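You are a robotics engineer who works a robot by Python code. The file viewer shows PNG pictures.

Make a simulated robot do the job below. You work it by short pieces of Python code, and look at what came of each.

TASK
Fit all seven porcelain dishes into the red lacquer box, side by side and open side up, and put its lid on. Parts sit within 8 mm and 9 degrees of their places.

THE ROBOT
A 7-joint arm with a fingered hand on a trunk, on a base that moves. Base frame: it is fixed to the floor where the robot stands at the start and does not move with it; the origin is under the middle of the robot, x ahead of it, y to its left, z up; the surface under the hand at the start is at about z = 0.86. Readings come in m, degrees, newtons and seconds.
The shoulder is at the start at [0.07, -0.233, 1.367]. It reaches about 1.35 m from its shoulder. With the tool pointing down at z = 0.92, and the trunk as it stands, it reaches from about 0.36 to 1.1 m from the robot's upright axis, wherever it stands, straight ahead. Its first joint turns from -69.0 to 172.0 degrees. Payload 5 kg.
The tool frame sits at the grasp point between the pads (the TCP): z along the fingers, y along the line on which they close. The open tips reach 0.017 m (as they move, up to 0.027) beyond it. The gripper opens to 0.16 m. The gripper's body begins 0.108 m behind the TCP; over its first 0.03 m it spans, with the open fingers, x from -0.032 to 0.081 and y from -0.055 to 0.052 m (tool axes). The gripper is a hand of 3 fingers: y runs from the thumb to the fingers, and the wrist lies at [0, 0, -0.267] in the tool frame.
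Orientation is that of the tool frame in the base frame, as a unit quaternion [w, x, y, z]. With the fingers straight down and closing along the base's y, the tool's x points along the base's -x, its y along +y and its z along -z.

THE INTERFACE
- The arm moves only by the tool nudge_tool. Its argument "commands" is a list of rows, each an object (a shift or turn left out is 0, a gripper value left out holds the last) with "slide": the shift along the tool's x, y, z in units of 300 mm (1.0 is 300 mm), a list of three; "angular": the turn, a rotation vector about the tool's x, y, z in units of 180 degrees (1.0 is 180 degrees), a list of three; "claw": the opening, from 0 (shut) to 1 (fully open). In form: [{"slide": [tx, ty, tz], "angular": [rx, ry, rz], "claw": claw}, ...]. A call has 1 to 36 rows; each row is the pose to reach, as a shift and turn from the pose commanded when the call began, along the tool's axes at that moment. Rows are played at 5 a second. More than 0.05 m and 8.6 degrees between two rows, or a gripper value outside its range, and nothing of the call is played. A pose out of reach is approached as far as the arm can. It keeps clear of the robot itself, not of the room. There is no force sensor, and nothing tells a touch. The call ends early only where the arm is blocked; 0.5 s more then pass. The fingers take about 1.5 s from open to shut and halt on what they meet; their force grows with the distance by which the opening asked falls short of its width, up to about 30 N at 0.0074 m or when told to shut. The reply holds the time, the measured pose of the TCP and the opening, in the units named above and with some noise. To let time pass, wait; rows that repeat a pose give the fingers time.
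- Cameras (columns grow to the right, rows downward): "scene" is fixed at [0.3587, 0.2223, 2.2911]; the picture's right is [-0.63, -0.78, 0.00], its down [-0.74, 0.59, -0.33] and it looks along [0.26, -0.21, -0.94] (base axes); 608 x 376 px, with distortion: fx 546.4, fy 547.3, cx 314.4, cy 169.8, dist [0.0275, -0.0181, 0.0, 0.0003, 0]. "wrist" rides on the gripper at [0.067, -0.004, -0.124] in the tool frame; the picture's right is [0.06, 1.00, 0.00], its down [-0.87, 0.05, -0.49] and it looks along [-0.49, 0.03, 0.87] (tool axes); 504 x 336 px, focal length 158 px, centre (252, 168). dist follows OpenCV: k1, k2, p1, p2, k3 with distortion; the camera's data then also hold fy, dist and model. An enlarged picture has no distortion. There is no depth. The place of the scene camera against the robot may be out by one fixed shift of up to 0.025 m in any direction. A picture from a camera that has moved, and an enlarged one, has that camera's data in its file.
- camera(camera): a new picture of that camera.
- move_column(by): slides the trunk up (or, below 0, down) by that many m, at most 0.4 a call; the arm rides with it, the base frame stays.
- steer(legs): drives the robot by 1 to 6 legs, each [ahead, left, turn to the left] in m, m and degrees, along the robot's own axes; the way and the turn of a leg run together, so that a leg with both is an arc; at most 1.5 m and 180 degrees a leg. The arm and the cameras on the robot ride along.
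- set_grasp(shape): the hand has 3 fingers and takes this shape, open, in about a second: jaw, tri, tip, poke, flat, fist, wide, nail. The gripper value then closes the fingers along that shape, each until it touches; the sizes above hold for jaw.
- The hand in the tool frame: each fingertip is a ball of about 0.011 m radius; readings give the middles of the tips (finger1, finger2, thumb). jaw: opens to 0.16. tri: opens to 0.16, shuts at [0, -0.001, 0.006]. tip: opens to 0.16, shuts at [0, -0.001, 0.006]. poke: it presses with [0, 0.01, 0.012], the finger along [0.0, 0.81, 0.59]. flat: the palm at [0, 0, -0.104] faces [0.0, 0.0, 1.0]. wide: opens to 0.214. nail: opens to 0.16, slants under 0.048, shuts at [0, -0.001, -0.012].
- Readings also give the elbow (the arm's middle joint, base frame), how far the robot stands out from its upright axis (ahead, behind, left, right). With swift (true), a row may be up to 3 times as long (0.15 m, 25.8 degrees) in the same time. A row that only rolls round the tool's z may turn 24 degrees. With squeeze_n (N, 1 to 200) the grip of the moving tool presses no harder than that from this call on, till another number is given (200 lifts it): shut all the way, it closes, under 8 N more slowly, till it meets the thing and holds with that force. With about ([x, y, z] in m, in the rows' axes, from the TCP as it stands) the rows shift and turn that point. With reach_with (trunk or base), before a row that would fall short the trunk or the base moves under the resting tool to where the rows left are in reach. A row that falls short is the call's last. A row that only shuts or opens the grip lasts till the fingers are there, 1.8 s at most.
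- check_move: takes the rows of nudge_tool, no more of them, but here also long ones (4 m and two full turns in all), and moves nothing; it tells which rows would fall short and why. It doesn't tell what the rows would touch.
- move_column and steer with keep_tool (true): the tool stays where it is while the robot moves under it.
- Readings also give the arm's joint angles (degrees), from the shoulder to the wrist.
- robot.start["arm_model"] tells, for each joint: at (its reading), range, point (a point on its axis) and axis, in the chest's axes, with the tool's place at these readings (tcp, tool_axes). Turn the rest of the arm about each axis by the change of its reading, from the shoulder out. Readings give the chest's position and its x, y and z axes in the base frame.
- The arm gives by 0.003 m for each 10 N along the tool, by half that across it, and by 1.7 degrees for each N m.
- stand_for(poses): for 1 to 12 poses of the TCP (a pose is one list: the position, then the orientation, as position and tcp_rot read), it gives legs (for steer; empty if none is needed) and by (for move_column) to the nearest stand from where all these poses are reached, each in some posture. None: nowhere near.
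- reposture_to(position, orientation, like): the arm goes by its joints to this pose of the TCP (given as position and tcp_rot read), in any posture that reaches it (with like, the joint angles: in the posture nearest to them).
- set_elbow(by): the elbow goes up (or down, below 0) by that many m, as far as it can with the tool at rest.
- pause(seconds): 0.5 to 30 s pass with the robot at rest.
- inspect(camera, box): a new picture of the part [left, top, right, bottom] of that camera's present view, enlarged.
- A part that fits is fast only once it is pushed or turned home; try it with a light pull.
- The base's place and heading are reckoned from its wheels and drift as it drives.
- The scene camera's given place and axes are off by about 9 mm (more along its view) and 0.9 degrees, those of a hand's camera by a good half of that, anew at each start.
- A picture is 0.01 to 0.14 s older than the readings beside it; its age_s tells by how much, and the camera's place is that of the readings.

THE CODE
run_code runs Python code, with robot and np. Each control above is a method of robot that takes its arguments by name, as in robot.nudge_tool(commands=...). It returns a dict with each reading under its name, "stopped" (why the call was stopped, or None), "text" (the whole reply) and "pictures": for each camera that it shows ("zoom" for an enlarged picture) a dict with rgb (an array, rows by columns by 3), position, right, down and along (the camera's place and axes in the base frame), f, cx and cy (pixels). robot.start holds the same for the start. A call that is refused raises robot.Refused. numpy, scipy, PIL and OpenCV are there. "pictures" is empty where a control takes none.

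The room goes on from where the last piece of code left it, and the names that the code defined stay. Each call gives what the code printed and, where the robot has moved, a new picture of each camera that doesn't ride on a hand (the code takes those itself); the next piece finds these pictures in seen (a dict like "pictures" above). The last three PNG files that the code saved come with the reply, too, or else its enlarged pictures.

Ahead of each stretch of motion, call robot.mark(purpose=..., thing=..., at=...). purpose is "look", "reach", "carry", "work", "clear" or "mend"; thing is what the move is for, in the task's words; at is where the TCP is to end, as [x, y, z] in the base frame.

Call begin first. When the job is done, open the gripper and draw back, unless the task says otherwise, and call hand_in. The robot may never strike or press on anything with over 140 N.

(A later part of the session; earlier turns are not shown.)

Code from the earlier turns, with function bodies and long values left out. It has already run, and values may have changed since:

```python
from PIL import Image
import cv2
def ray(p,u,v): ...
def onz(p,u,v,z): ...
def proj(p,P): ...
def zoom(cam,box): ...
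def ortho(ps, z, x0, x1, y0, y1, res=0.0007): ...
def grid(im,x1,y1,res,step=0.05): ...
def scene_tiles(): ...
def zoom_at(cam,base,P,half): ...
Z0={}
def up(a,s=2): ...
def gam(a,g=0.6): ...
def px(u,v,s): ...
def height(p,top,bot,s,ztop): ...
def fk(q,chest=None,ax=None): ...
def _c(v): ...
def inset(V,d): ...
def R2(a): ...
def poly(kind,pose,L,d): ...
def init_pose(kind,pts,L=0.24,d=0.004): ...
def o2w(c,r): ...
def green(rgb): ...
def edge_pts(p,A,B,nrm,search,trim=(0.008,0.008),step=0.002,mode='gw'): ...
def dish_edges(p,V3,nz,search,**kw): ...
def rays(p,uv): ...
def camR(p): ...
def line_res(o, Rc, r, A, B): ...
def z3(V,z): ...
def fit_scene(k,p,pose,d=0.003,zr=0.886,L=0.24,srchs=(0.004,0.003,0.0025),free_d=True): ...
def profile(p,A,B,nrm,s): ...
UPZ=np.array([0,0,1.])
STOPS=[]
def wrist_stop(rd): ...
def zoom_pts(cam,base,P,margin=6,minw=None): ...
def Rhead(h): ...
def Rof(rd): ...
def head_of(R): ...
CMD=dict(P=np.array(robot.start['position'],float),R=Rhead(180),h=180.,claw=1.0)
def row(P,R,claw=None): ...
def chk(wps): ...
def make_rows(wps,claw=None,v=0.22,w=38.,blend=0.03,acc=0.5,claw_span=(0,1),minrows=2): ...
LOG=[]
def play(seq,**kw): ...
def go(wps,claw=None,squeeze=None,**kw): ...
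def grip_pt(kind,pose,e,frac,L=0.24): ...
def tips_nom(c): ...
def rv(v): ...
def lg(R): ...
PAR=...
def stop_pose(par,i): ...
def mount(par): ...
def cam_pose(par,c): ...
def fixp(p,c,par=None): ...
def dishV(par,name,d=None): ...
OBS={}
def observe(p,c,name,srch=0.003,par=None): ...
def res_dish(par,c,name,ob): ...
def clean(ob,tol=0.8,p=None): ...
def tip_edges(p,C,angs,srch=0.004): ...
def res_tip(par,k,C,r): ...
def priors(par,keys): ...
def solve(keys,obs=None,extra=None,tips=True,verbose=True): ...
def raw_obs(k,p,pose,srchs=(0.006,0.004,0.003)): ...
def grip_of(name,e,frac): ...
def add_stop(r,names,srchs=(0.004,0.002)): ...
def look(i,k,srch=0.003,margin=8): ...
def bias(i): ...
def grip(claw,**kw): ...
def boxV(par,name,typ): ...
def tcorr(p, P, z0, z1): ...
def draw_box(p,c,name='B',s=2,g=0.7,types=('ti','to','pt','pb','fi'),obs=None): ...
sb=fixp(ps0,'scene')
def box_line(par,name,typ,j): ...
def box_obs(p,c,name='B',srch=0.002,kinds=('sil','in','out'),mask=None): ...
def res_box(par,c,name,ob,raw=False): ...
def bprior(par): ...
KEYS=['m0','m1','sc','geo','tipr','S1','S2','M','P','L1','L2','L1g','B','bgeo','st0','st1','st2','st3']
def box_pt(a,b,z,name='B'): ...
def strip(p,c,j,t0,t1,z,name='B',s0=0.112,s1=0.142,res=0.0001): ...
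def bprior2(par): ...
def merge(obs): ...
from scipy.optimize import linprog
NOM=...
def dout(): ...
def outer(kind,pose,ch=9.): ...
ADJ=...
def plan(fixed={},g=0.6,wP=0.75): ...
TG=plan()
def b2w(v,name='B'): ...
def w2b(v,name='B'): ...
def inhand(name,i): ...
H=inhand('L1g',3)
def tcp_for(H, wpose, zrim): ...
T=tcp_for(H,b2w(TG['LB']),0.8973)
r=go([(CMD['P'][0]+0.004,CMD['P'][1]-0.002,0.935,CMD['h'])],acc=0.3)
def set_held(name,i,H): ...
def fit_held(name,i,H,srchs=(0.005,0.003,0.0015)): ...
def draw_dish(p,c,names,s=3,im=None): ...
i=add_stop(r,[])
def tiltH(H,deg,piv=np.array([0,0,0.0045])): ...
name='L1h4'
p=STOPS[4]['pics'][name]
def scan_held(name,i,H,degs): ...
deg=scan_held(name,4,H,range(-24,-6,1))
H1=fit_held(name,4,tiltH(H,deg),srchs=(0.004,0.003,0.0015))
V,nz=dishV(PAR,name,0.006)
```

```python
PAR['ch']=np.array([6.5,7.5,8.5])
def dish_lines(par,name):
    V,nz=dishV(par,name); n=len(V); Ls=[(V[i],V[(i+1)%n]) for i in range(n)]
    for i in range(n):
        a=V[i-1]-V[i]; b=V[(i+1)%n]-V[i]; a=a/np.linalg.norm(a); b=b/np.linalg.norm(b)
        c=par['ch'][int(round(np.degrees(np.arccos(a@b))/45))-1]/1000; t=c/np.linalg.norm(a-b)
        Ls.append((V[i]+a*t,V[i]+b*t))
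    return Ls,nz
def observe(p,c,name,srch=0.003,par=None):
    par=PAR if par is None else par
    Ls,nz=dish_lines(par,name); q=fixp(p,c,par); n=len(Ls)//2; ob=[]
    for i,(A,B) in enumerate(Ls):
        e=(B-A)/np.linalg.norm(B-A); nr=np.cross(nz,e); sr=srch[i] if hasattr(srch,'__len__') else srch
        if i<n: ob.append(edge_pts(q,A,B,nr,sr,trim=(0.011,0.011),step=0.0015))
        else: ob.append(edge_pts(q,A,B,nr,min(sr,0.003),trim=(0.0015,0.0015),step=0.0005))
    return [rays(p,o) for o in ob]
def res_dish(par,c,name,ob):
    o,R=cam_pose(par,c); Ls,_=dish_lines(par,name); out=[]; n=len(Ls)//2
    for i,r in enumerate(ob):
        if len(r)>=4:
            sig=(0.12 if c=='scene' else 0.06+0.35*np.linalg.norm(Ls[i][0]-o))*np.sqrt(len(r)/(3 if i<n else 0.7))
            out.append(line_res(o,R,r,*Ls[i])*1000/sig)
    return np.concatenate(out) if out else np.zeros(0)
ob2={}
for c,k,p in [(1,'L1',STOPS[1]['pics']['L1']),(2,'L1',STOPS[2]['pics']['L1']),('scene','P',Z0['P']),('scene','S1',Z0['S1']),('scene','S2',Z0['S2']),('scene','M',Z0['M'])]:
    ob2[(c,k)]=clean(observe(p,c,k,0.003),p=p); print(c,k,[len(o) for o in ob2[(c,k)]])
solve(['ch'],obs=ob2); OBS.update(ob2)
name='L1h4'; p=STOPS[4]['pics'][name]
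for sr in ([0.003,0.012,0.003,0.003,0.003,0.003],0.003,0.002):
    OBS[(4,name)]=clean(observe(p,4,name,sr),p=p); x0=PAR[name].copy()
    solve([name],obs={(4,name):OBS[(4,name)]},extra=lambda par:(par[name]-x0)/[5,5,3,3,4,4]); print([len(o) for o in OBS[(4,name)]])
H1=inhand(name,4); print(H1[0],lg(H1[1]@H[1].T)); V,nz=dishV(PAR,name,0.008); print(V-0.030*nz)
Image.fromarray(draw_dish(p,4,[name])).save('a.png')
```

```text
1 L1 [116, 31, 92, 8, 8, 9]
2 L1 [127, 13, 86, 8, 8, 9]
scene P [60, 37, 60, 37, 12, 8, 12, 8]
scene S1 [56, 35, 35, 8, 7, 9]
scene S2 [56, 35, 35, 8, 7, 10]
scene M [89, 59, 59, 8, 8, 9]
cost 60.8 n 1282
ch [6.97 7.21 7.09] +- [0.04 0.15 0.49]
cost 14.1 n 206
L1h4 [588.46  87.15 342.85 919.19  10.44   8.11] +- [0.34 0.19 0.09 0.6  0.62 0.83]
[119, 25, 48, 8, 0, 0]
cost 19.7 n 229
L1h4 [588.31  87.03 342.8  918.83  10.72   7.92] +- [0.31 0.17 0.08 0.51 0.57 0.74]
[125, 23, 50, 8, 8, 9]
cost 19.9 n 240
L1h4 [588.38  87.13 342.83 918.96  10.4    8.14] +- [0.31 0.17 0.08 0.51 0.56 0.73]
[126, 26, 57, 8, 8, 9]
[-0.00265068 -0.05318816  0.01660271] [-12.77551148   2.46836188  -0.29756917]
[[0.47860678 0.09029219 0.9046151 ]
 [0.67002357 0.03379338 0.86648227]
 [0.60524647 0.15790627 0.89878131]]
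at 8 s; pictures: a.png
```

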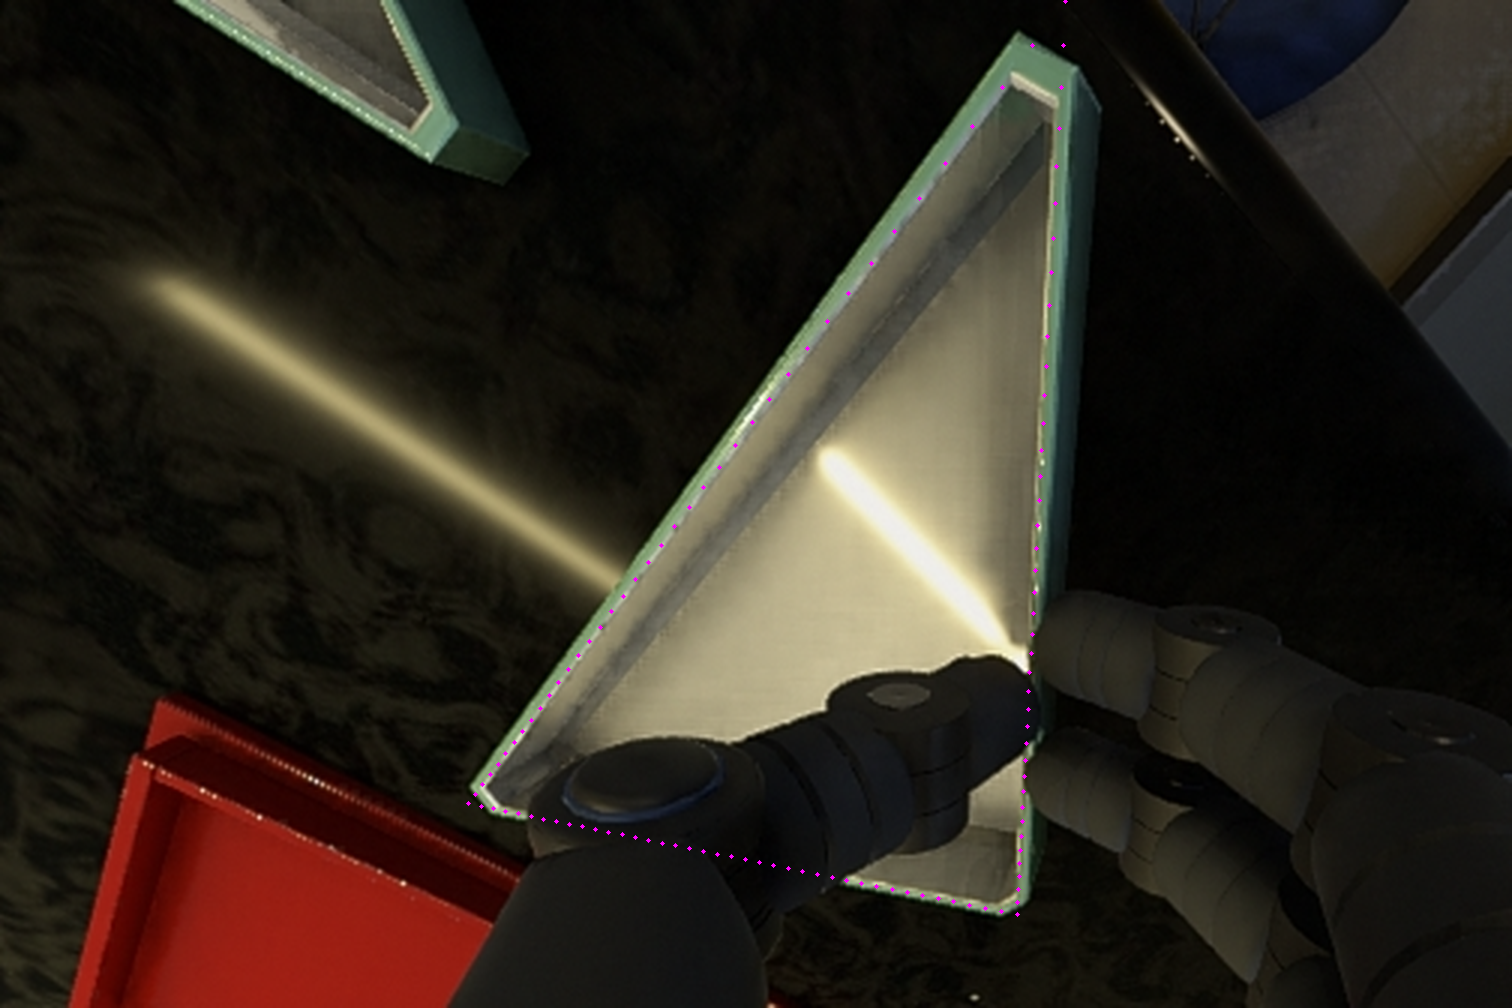

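```python
z=zoom('wrist',[208,122,292,190]); Image.fromarray(gam(up(z['rgb'],3),0.6)).save('a.png')
z=zoom_at('scene',sb,[0.6,0.08,0.9],55); Image.fromarray(gam(up(z['rgb'],2.5),0.8)).save('b.png')
print(LOG[-1][1]['text']); print(LOG[-2][1]['text'])
```

```text
time: 8.0
position: [0.5613, 0.1329, 0.9358]
tcp_rot: [-0.001, -0.24, 0.971, 0.002]
gripper_width: 0.0012
shape: jaw
fingertips: [[0.0146, 0.0086, 0.0055], [-0.0157, 0.0092, 0.0047], [-0.0005, -0.0108, 0.0039]]
joint angles: [102.6, 5.3, -112.8, 114.4, -65.2, 2.6, 79.5]
elbow: [0.6208, -0.251, 1.4739]
joints allow a turn about the tool's z of: [90.0, -260.0]
trunk travel left (down, up): [-0.757, 0.183]
robot x, y, heading: [-0.0008, 0.0007, 0.0]
stands out: [0.711, 0.28, 0.28, 0.345]
chest position: [0.0064, -0.0026, 1.3646]
chest axes: [[1.0, 0.0001, -0.0047], [0.0, 1.0, 0.0015], [0.0047, -0.0015, 1.0]]
time: 6.8
position: [0.5558, 0.1362, 0.8864]
tcp_rot: [-0.001, -0.24, 0.971, 0.001]
gripper_width: 0.0012
shape: jaw
fingertips: [[0.0146, 0.0086, 0.0055], [-0.0157, 0.0092, 0.0047], [-0.0005, -0.0108, 0.0039]]
joint angles: [98.8, 3.8, -115.5, 112.6, -63.7, -1.3, 78.7]
elbow: [0.6306, -0.2361, 1.4377]
joints allow a turn about the tool's z of: [90.0, -260.0]
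trunk travel left (down, up): [-0.757, 0.183]
robot x, y, heading: [-0.0008, 0.0007, 0.0]
stands out: [0.715, 0.28, 0.28, 0.332]
chest position: [0.007, -0.0012, 1.3677]
chest axes: [[1.0, 0.0, -0.0048], [0.0, 1.0, 0.0014], [0.0048, -0.0014, 1.0]]
at 8 s; pictures: a.png, b.png
```

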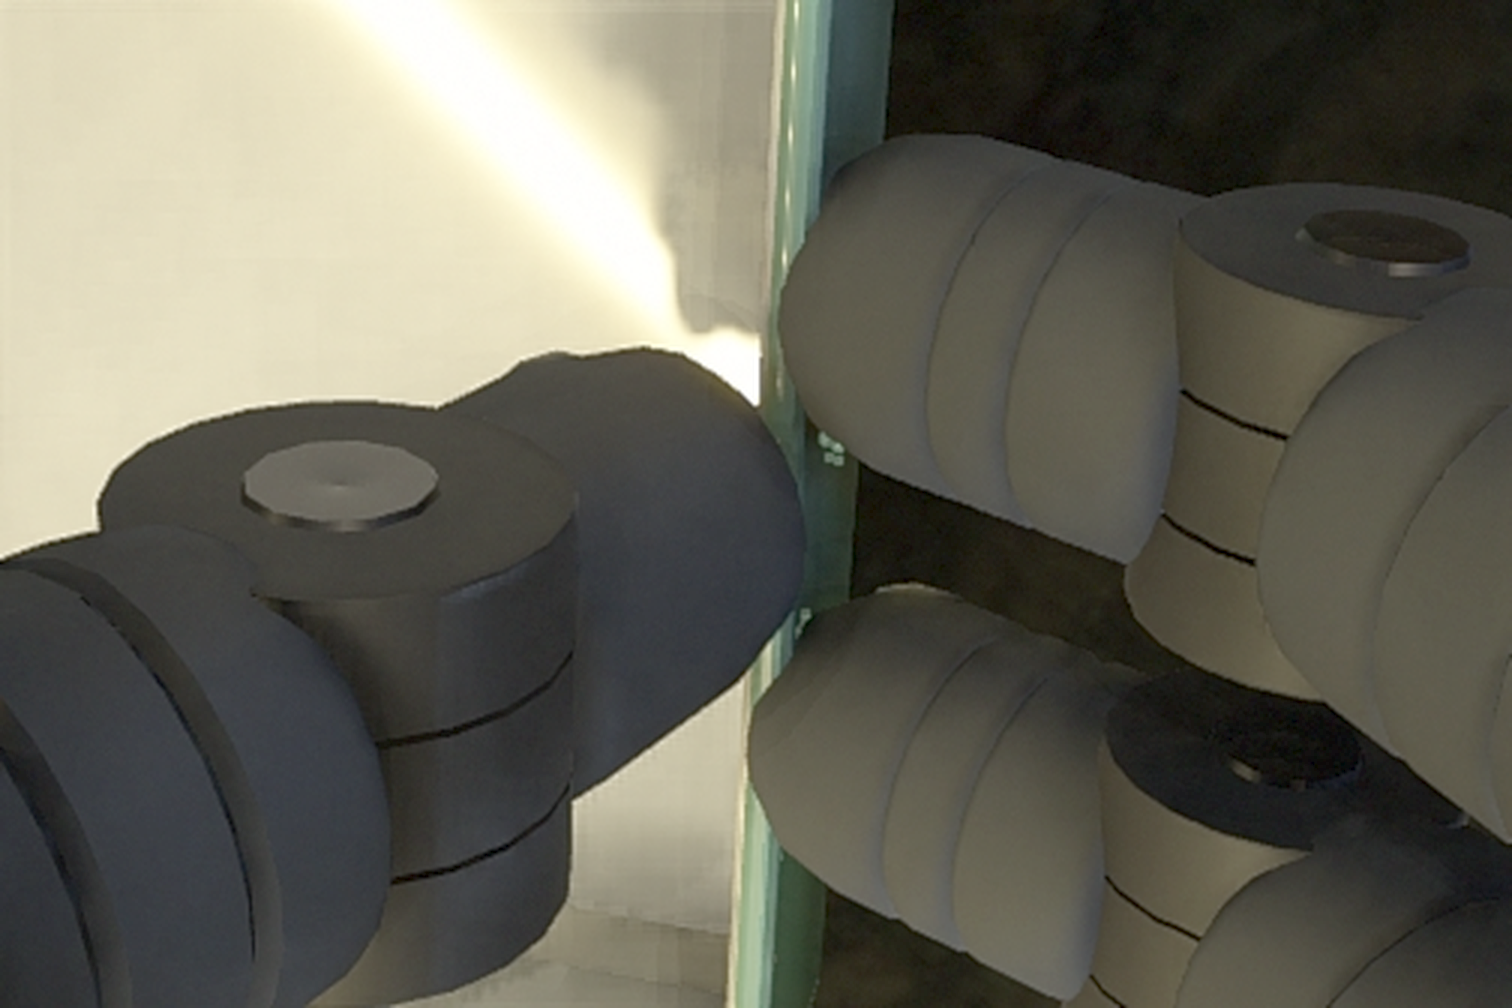

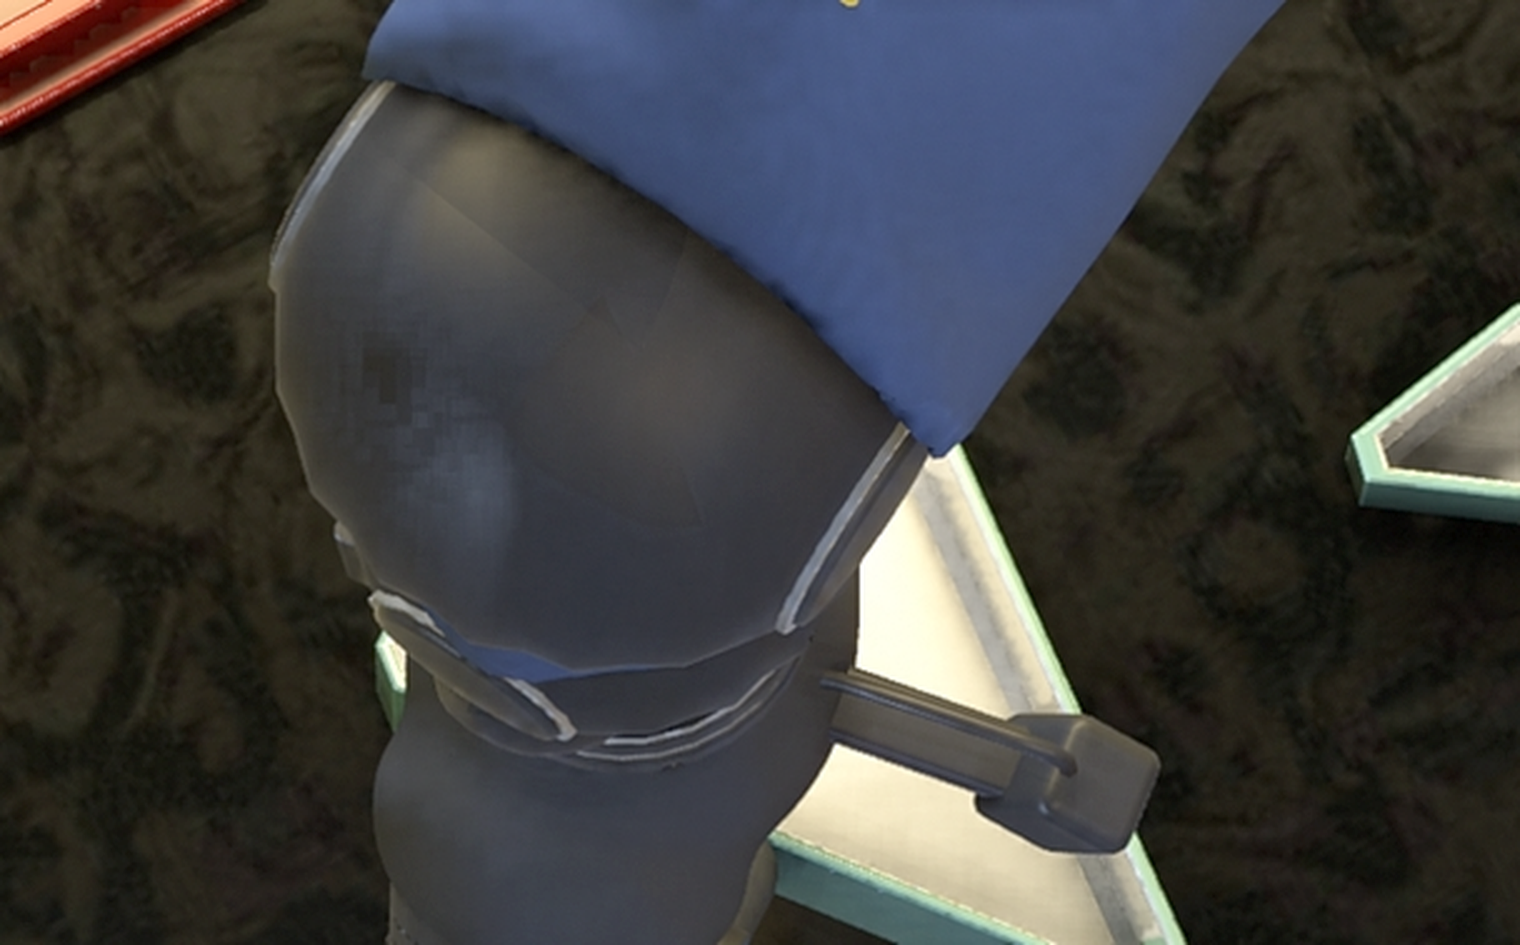

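```python
def rewin(p,x0,x1,y0,y1,n=750):
    X,Y=np.meshgrid(np.linspace(x0,x1,n),np.linspace(y0,y1,int(n*(y1-y0)/(x1-x0))))
    return cv2.remap(p['rgb'],(X*p['f']+p['cx']).astype(np.float32),(Y*p['f']+p['cy']).astype(np.float32),cv2.INTER_CUBIC)
a=gam(rewin(STOPS[3]['pics']['L1g'],-0.35,0.35,-0.3,0.25),0.55); b=gam(rewin(STOPS[4]['pics']['L1h4'],-0.35,0.35,-0.3,0.25),0.55)
mix=np.dstack([a[...,1],b[...,1],b[...,1]])
Image.fromarray(np.vstack([np.hstack([a,b]),np.hstack([mix,mix*0])])).save('a.png')
```

```text
at 8 s; pictures: a.png
```

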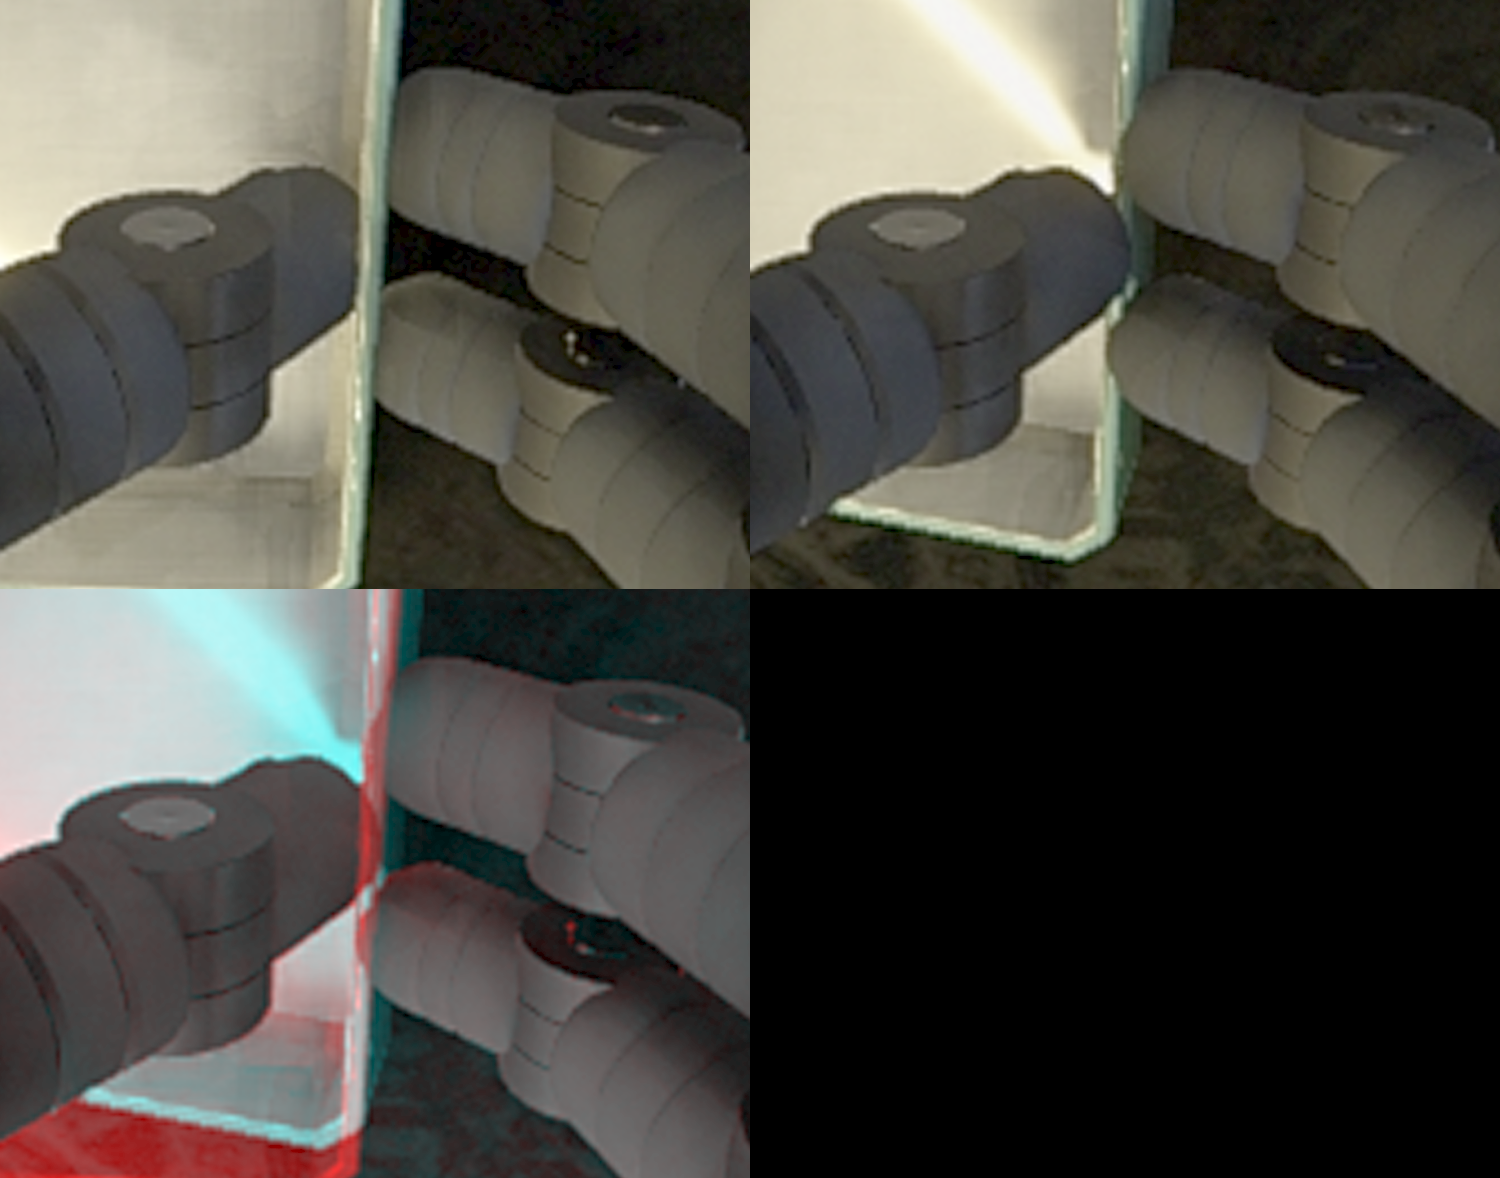

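```python
CMD['a']=0.; CMD['b']=0.
def Rpose(h,a=0.,b=0.): return Rhead(h)@rv([0,b,0])@rv([a,0,0])
def cur(): return np.array([*CMD['P'],CMD['h'],CMD['a'],CMD['b']])
def make_rows(wps,claw=None,v=0.22,w=38.,blend=0.03,acc=0.5,claw_span=(0,1),minrows=2,start=None,claw0=None):
    pts=[cur() if start is None else np.array(start,float)]
    for a in wps: pts.append(np.r_[a,pts[-1][len(a):]])
    pts=np.array(pts,float); c0=CMD['claw'] if claw0 is None else claw0
    sc=np.array([1,1,1,v/w,v/w,v/w]); Q=pts*sc
    path=[Q[0]]
    for i in range(1,len(Q)-1):
        a,b,c=Q[i-1],Q[i],Q[i+1]; la=np.linalg.norm(b-a); lc=np.linalg.norm(c-b)
        if la<1e-9 or lc<1e-9: continue
        bl=blend[i-1] if hasattr(blend,'__len__') else blend
        ra=min(bl,la*(0.5 if i>1 else 0.7)); rc=min(bl,lc*(0.5 if i<len(Q)-2 else 0.7))
        A=b+(a-b)*ra/la; C=b+(c-b)*rc/lc
        for t in np.linspace(0,1,12): path.append((1-t)**2*A+2*t*(1-t)*b+t*t*C)
    path.append(Q[-1]); path=np.array(path)
    S=np.r_[0,np.cumsum(np.linalg.norm(np.diff(path,axis=0),axis=1))]; T=S[-1]
    vv=min(v,np.sqrt(max(T,1e-6)*acc)); ta=vv/acc; tt=T/vv+ta
    n=max(minrows,int(np.ceil(tt/0.2))); out=[]
    for k in range(1,n+1):
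        t=tt*k/n
        s=0.5*acc*t*t if t<ta else (T-0.5*acc*(tt-t)**2 if t>tt-ta else 0.5*acc*ta*ta+vv*(t-ta))
        q=np.array([np.interp(s,S,path[:,j]) for j in range(6)])/sc
        if k==n: q=pts[-1]
        cl=None
        if claw is not None:
            f=np.clip((k/n-claw_span[0])/(claw_span[1]-claw_span[0]),0,1); cl=c0+(claw-c0)*f
        out.append((q,cl))
    return out
def play(seq,**kw):
    assert len(seq)<=36,len(seq)
    r=robot.nudge_tool(commands=[row(q[:3],Rpose(*q[3:]),cl) for q,cl in seq],**kw)
    q,cl=seq[-1]
    CMD.update(P=np.array(q[:3]),h=float(q[3]),a=float(q[4]),b=float(q[5]),R=Rpose(*q[3:]))
    for _,cl in seq:
        if cl is not None: CMD['claw']=cl
    e=(np.array(r['position'])-CMD['P'])*1000; er=lg(CMD['R'].T@Rof(r))
    print('t',r['time'],'n',len(seq),'stopped',r['stopped'],'pos',r['position'],'err mm',e.round(1),'rot err',er.round(2),'w',r['gripper_width'],'j',r['joint angles'])
    LOG.append((dict(CMD),r)); return r
def grip(claw,**kw): return play([(cur(),claw)],**kw)
robot.mark(purpose='mend',thing='large triangular porcelain dish',at=[0.561,0.133,0.895])
c=cur(); t=c.copy(); t[2]=0.8955; t[4]=12.5
seq=[(c+(t-c)*f,None) for f in (0.45,0.85,1.0)]
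r=play(seq)
i=add_stop(r,[])
H2=fit_held('L1h%d'%i,i,H1,srchs=(0.005,0.003,0.002))
Image.fromarray(draw_dish(STOPS[i]['pics']['L1h%d'%i],i,['L1h%d'%i])).save('a.png')
```

```text
t 9.0 n 3 stopped None pos [0.5609, 0.1343, 0.8961] err mm [-0.7  0.9  0.6] rot err [-0.1   0.09 -0.05] w 0.0012 j [101.8, -5.2, -117.5, 110.0, -71.9, 0.7, 84.8]
5 L1h5 [131, 27, 53, 8, 0, 9] f 243.9
cost 20.3 n 249
L1h5 [589.61  86.92 342.38 892.4   -1.62   2.69] +- [0.25 0.27 0.17 0.54 0.55 0.75]
[132, 29, 57, 8, 8, 9]
in hand [ -3.4 -53.2  15.5] rot vs before (tool axes) [ 0.55  0.76 -0.04]
at 9 s; pictures: scene, a.png
```

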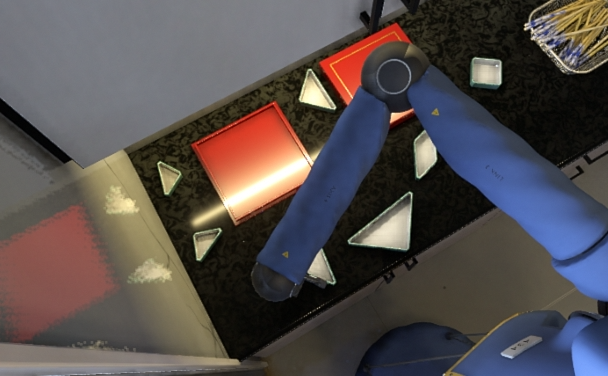

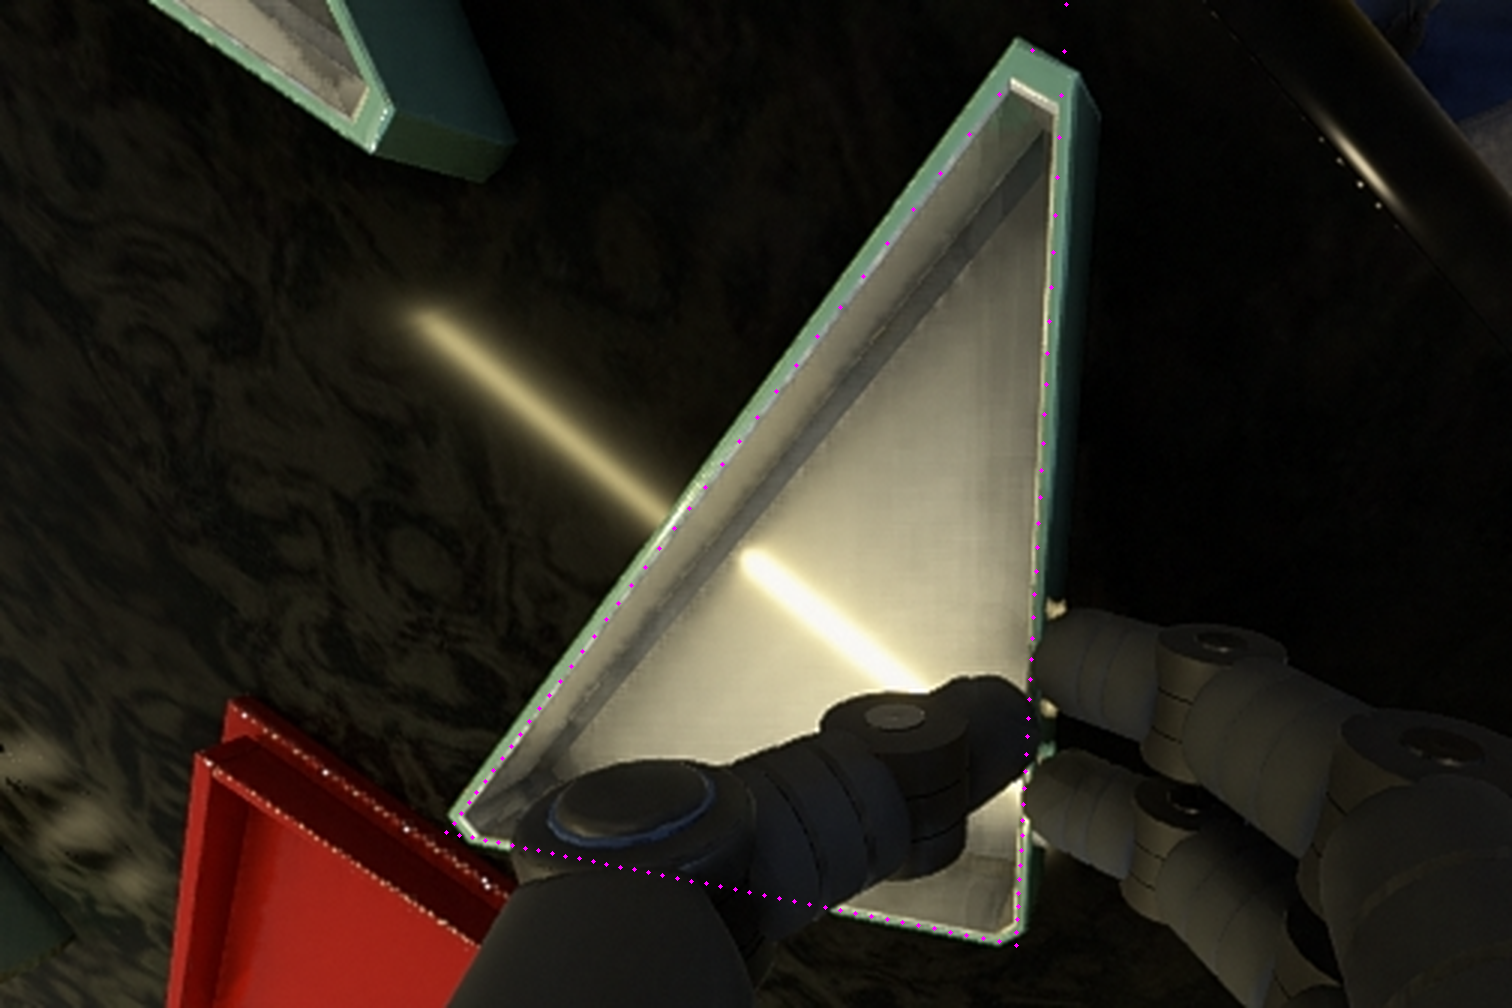

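```python
Z0['Q']=zoom('scene',[436,42,537,105])
r=grip(0.085)
i=add_stop(r,[])
PAR['L1b']=PAR['L1h5'][:3].copy(); look(i,'L1b',0.004); solve(['L1b'],obs={(i,'L1b'):OBS[(i,'L1b')]}); look(i,'L1b',0.002)
KEYS+=['L1b','st%d'%i,'ch']
s=solve(KEYS,obs={k:v for k,v in OBS.items() if 'h' not in k[1]},extra=bprior2)
print(r['fingertips'],bias(i),grip_of('L1b',2,0.35))
Image.fromarray(draw_dish(STOPS[i]['pics']['L1b'],i,['L1b'])).save('a.png')
Image.fromarray(up(Z0['Q']['rgb'],2)).save('b.png')
```

```text
t 10.3 n 1 stopped None pos [0.5611, 0.1341, 0.8962] err mm [-0.5  0.7  0.7] rot err [ 0.    0.11 -0.17] w 0.0139 j [101.9, -5.2, -117.5, 110.0, -71.9, 0.7, 84.7]
6 L1b [129, 26, 72, 8, 6, 9] f 252.4
cost 50.8 n 250
L1b [588.82  86.28 342.4 ] +- [0.1  0.06 0.05]
6 L1b [127, 28, 68, 8, 8, 9] f 250.8
cost 189.0 n 4420
m0 [-0.21 -0.3  -0.2  -0.01  0.01 -0.  ] +- [0.28 0.31 0.28 0.07 0.07 0.07]
m1 [-2.98  0.52 -1.89 -0.24  0.2   0.25] +- [0.29 0.43 0.46 0.07 0.09 0.12]
sc [-3.25 23.9  -5.21  0.45  0.07  0.18] +- [2.3  2.27 2.7  0.09 0.1  0.14]
geo [241.73   3.25 890.  ] +- [0.69 0.06 0.69]
tipr [10.76 11.49  1.5   0.02] +- [0.24 0.32 0.53 0.37]
S1 [977.94 252.01 158.73] +- [1.2  1.14 0.18]
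S2 [769.24 276.84 -71.97] +- [0.76 0.75 0.18]
M [ 926.09 -217.23   -8.76] +- [1.47 1.3  0.17]
P [ 596.14 -340.31  141.49] +- [1.39 1.19 0.16]
L1 [583.07  88.52 -17.11] +- [0.45 0.45 0.15]
L2 [ 498.54 -119.64   89.41] +- [0.84 0.76 0.15]
L1g [584.14  88.89 -17.32] +- [0.6  0.54 0.16]
B [872.93  36.32  -8.61] +- [1.06 0.91 0.16]
bgeo [242.76   6.12 271.3  880.92 866.8  860.2 ] +- [0.65 0.13 0.66 0.87 0.95 0.92]
L1b [589.1   86.18 342.4 ] +- [0.56 0.55 0.17]
ch [7.03 7.29 7.12] +- [0.05 0.15 0.51]
[[0.0146, 0.0175, 0.0059], [-0.0149, 0.0168, 0.0058], [0.0005, -0.0181, 0.0049]] (array([-0.00056336,  0.00080266,  0.00084691]), np.float64(0.14805862053620444)) (array([0.56196738, 0.13341371, 0.88999969]), np.float64(207.40206329650894))
at 10 s; pictures: scene, a.png, b.png
```

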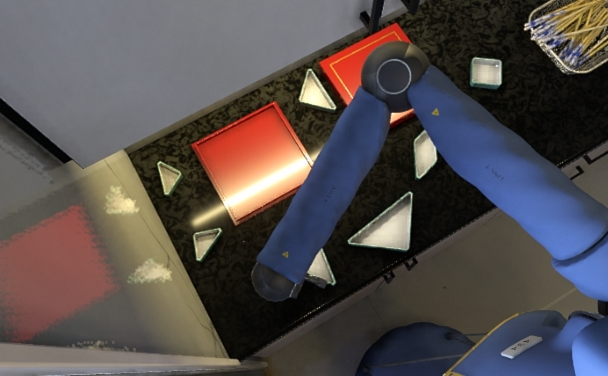

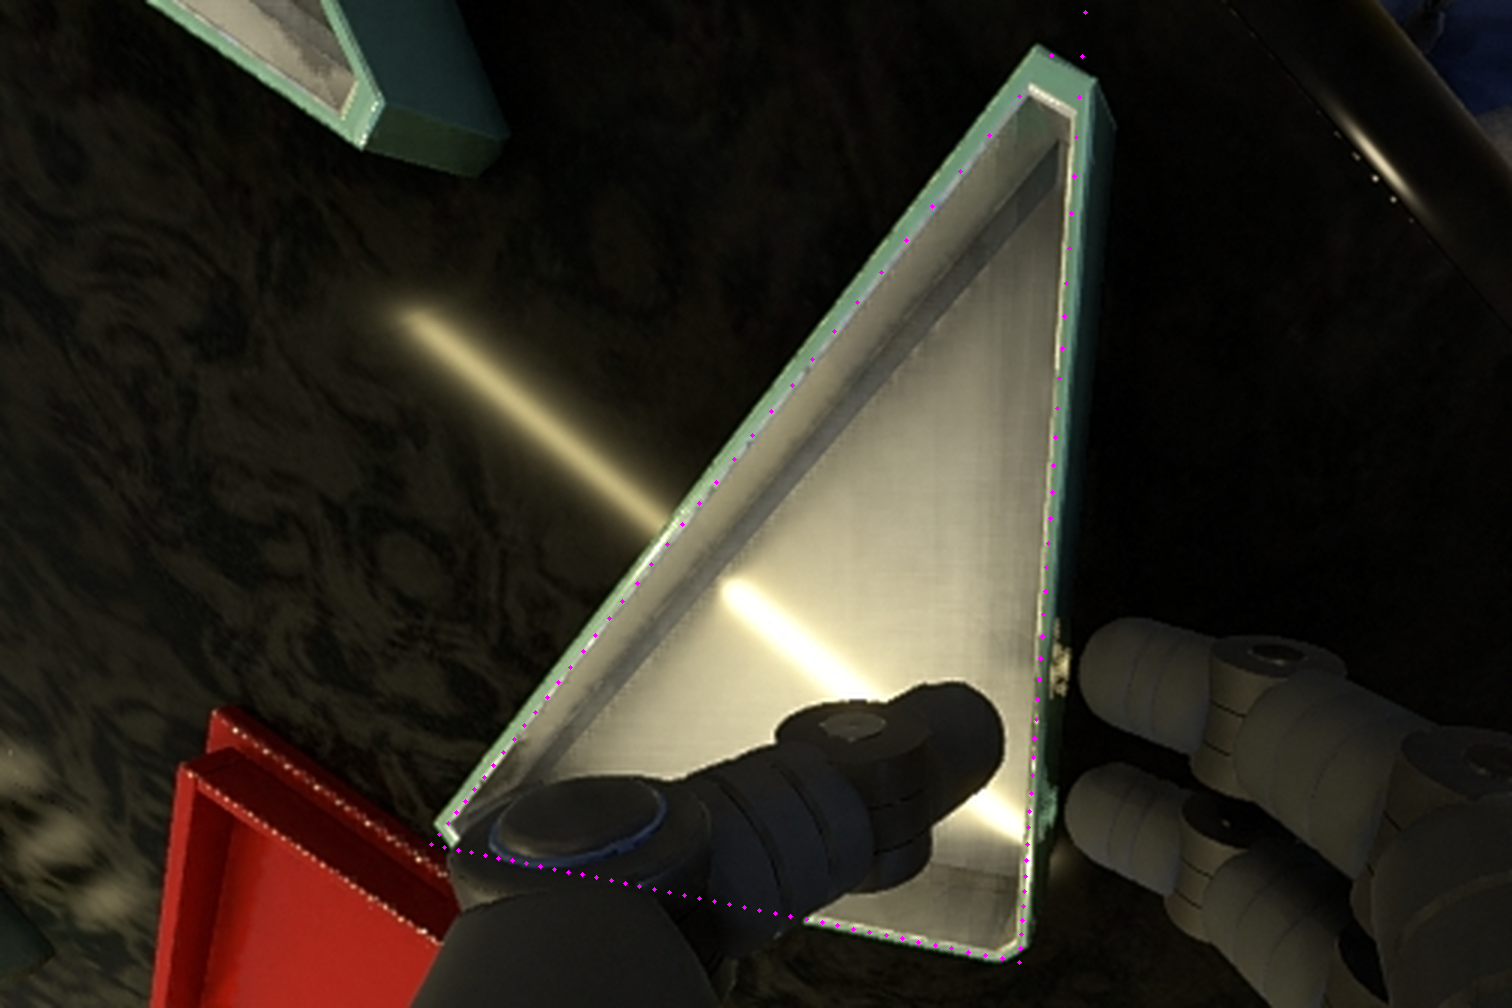

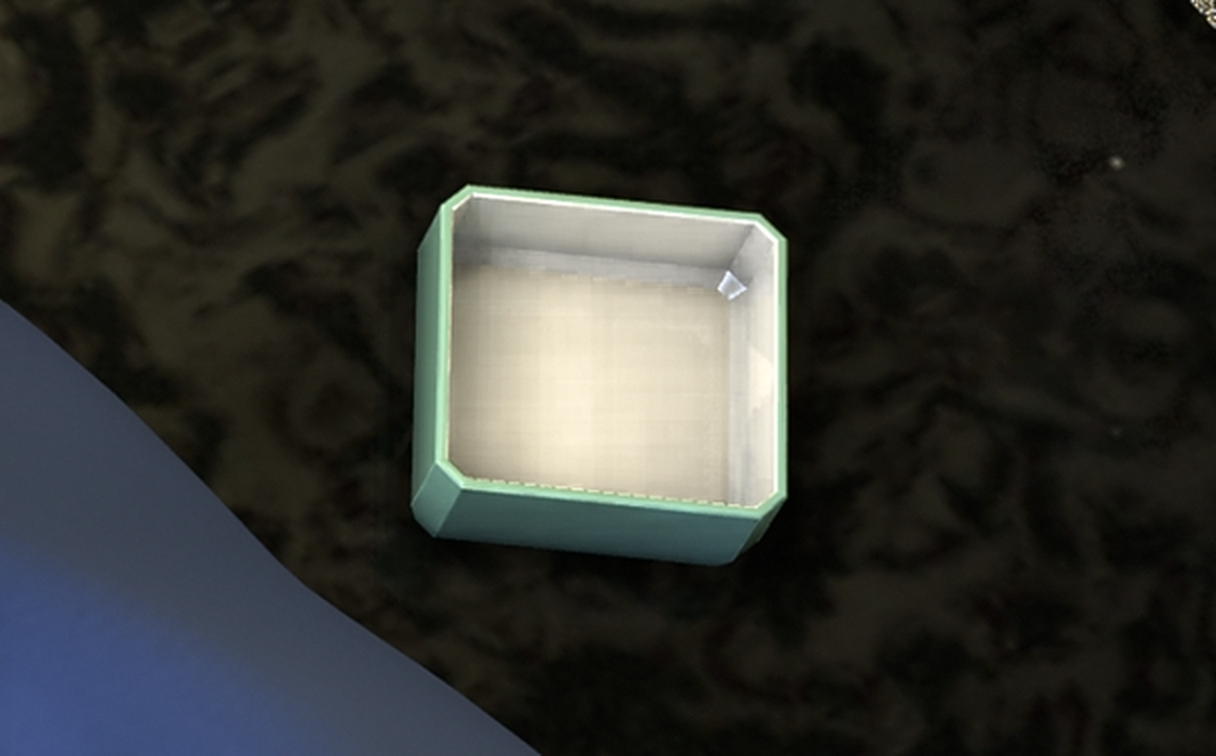

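```python
PINCH=np.array([0,-0.0006,0.005])
def grip_pose(name,e,frac,depth,a,href=None):
    g,h=grip_of(name,e,frac)
    if href is not None: h=href+(h-href+180)%360-180
    return np.r_[g-[0,0,depth]-Rpose(h,a)@PINCH,h,a,0.]
def debias(T,i):
    b,bh=bias(i); T=np.array(T,float); T[:3]-=b; T[3]-=bh; return T
T=debias(grip_pose('L1b',2,0.33,0.013,12.5),6)
robot.mark(purpose='reach',thing='large triangular porcelain dish',at=[float(a) for a in T[:3]])
seq=make_rows([T],acc=0.2); seq+=[(T,0.0)]
r=play(seq); print(r['fingertips'])
i=add_stop(r,[])
H0=inhand('L1b',i); H=fit_held('L1h%d'%i,i,H0,srchs=(0.004,0.002))
```

```text
t 12.7 n 4 stopped None pos [0.5625, 0.1353, 0.8802] err mm [-2.1 -0.3 -0.7] rot err [-0.27  0.24 -0.12] w 0.0015 j [100.5, -5.4, -118.3, 108.7, -71.4, -0.1, 84.4]
[[0.0154, 0.0079, 0.0059], [-0.0146, 0.0081, 0.0043], [0.0, -0.0122, 0.0036]]
7 L1h7 [122, 40, 64, 0, 0, 9] f 239.5
cost 20.6 n 256
L1h7 [585.55  84.42 343.99 889.05   2.85  -3.96] +- [1.44 0.7  0.7  0.71 2.01 1.96]
[123, 44, 68, 0, 6, 9]
in hand [  2.9 -56.4   3.2] rot vs before (tool axes) [-0.65 -5.06 -0.53]
at 13 s; pictures: scene, 111_zoom.png
```

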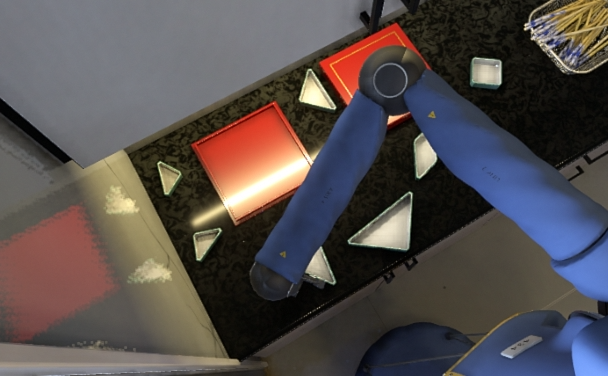

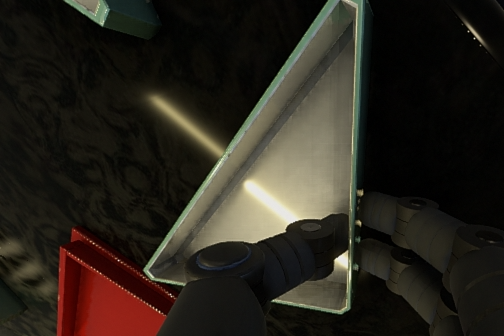

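```python
Tp=tcp_for(inhand('L1g',3),b2w(TG['LB']),0.8973)
robot.mark(purpose='carry',thing='large triangular porcelain dish',at=[float(a) for a in Tp[:3]])
c=cur(); r=go([(c[0]+0.003,c[1]-0.002,c[2]+0.035)],acc=0.2)
i=add_stop(r,[])
H1=fit_held('L1h%d'%i,i,H,srchs=(0.006,0.003,0.002))
Image.fromarray(draw_dish(STOPS[i]['pics']['L1h%d'%i],i,['L1h%d'%i])).save('a.png')
```

```text
t 14.2 n 5 stopped None pos [0.5659, 0.1347, 0.9162] err mm [-1.7  1.1  0.3] rot err [-0.25  0.12 -0.11] w 0.0016 j [106.2, -5.7, -118.9, 110.6, -68.6, 4.1, 85.4]
8 L1h8 [118, 25, 77, 0, 0, 9] f 234.5
cost 10.9 n 248
L1h8 [584.06  82.09 346.81 924.11   9.17 -10.57] +- [1.38 0.45 0.66 0.12 1.88 1.3 ]
[126, 26, 81, 0, 0, 9]
in hand [  8.  -55.5   4. ] rot vs before (tool axes) [-2.14 -9.16 -0.92]
at 14 s; pictures: scene, a.png
```

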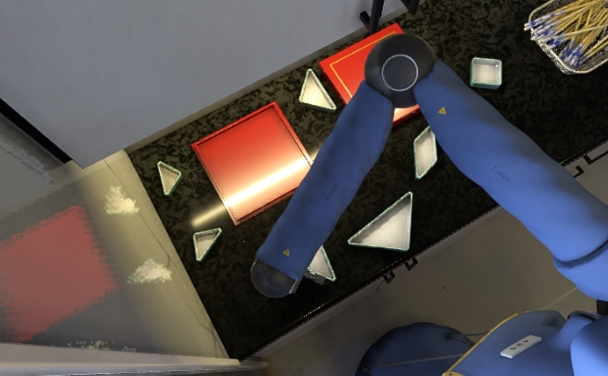

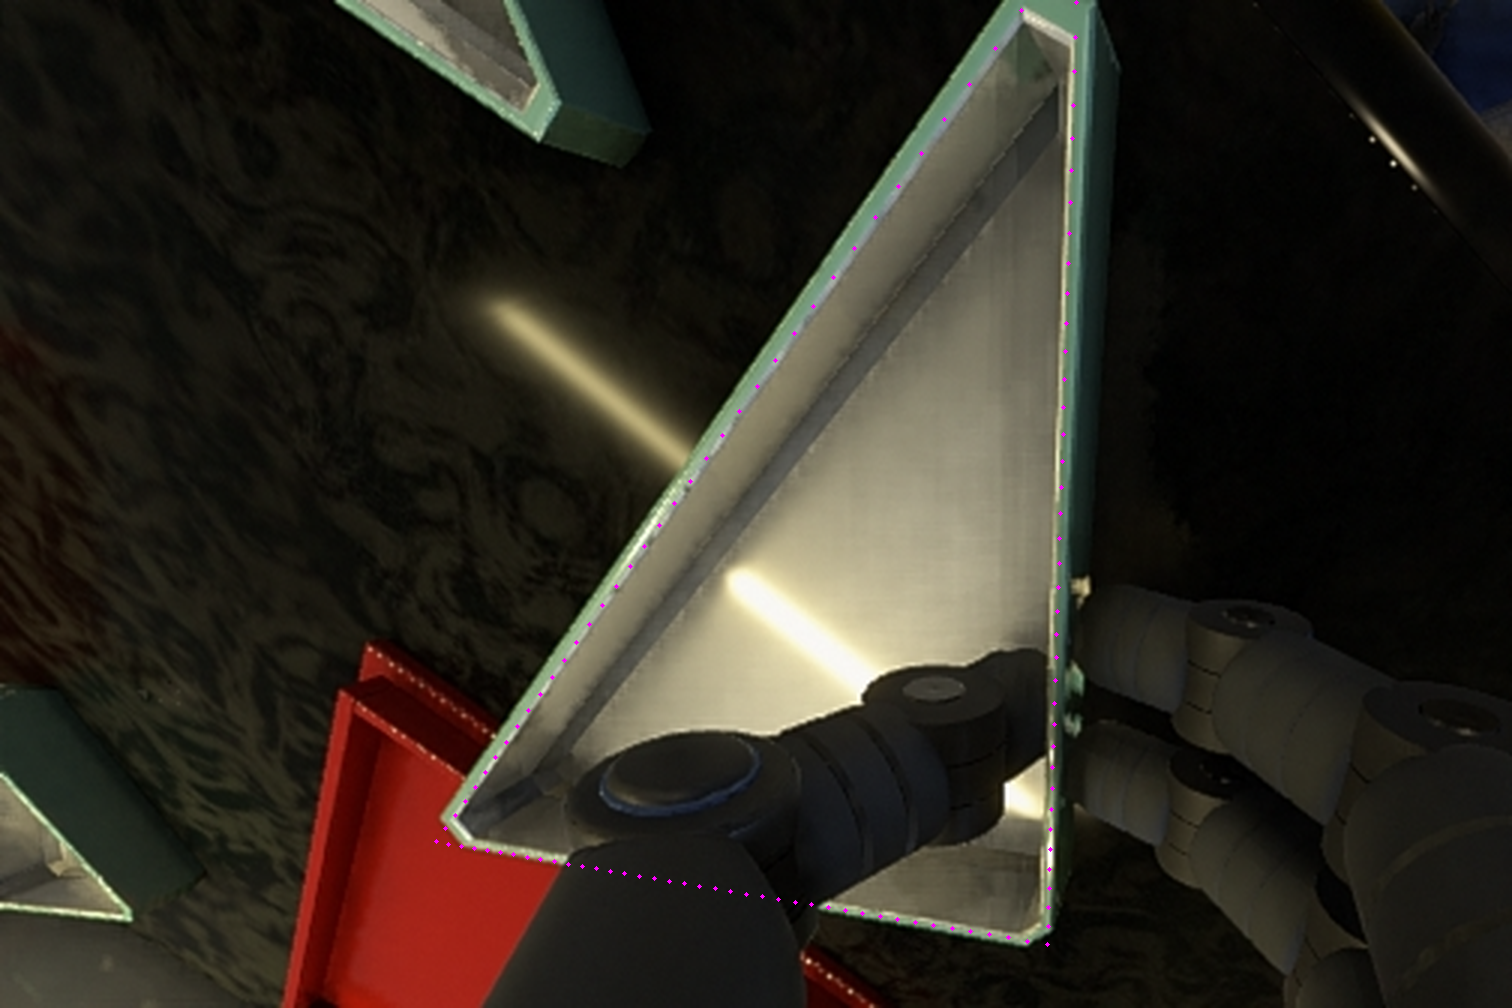

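```python
def overlay(p,q,win=(-0.95,0.35,-1.1,0.6),n=900):
    a=gam(rewin(p,*win,n=n),0.7); b=gam(rewin(q,*win,n=n),0.7); return np.dstack([a[...,1],b[...,1],b[...,1]])
Image.fromarray(overlay(STOPS[7]['pics']['L1h7'],STOPS[8]['pics']['L1h8'])).save('a.png')
PAR['L1c']=PAR['L1b'].copy(); p=STOPS[7]['pics']['L1h7']
for sr in (0.004,0.002):
    OBS[(7,'L1c')]=clean(observe(p,7,'L1c',sr),p=p); print([len(o) for o in OBS[(7,'L1c')]])
    s=solve(['L1c','st7'],obs={(7,'L1c'):OBS[(7,'L1c')]},verbose=2)
Hc=inhand('L1c',7); print(Hc[0])
```

```text
[122, 40, 64, 0, 0, 9]
cost 28.3 n 247
L1c [588.08  86.1  342.79] +- [0.46 0.58 0.11]
st7 [ 0.16  0.47 -0.3  -0.3   0.11 -0.03] +- [0.43 0.57 0.16 0.08 0.08 0.09]
[122, 43, 66, 0, 0, 9]
cost 27.8 n 252
L1c [588.05  86.12 342.79] +- [0.46 0.57 0.11]
st7 [ 0.17  0.46 -0.37 -0.27  0.11 -0.03] +- [0.43 0.57 0.15 0.08 0.08 0.09]
[ 0.00030546 -0.05664451  0.00160085]
at 14 s; pictures: a.png
```

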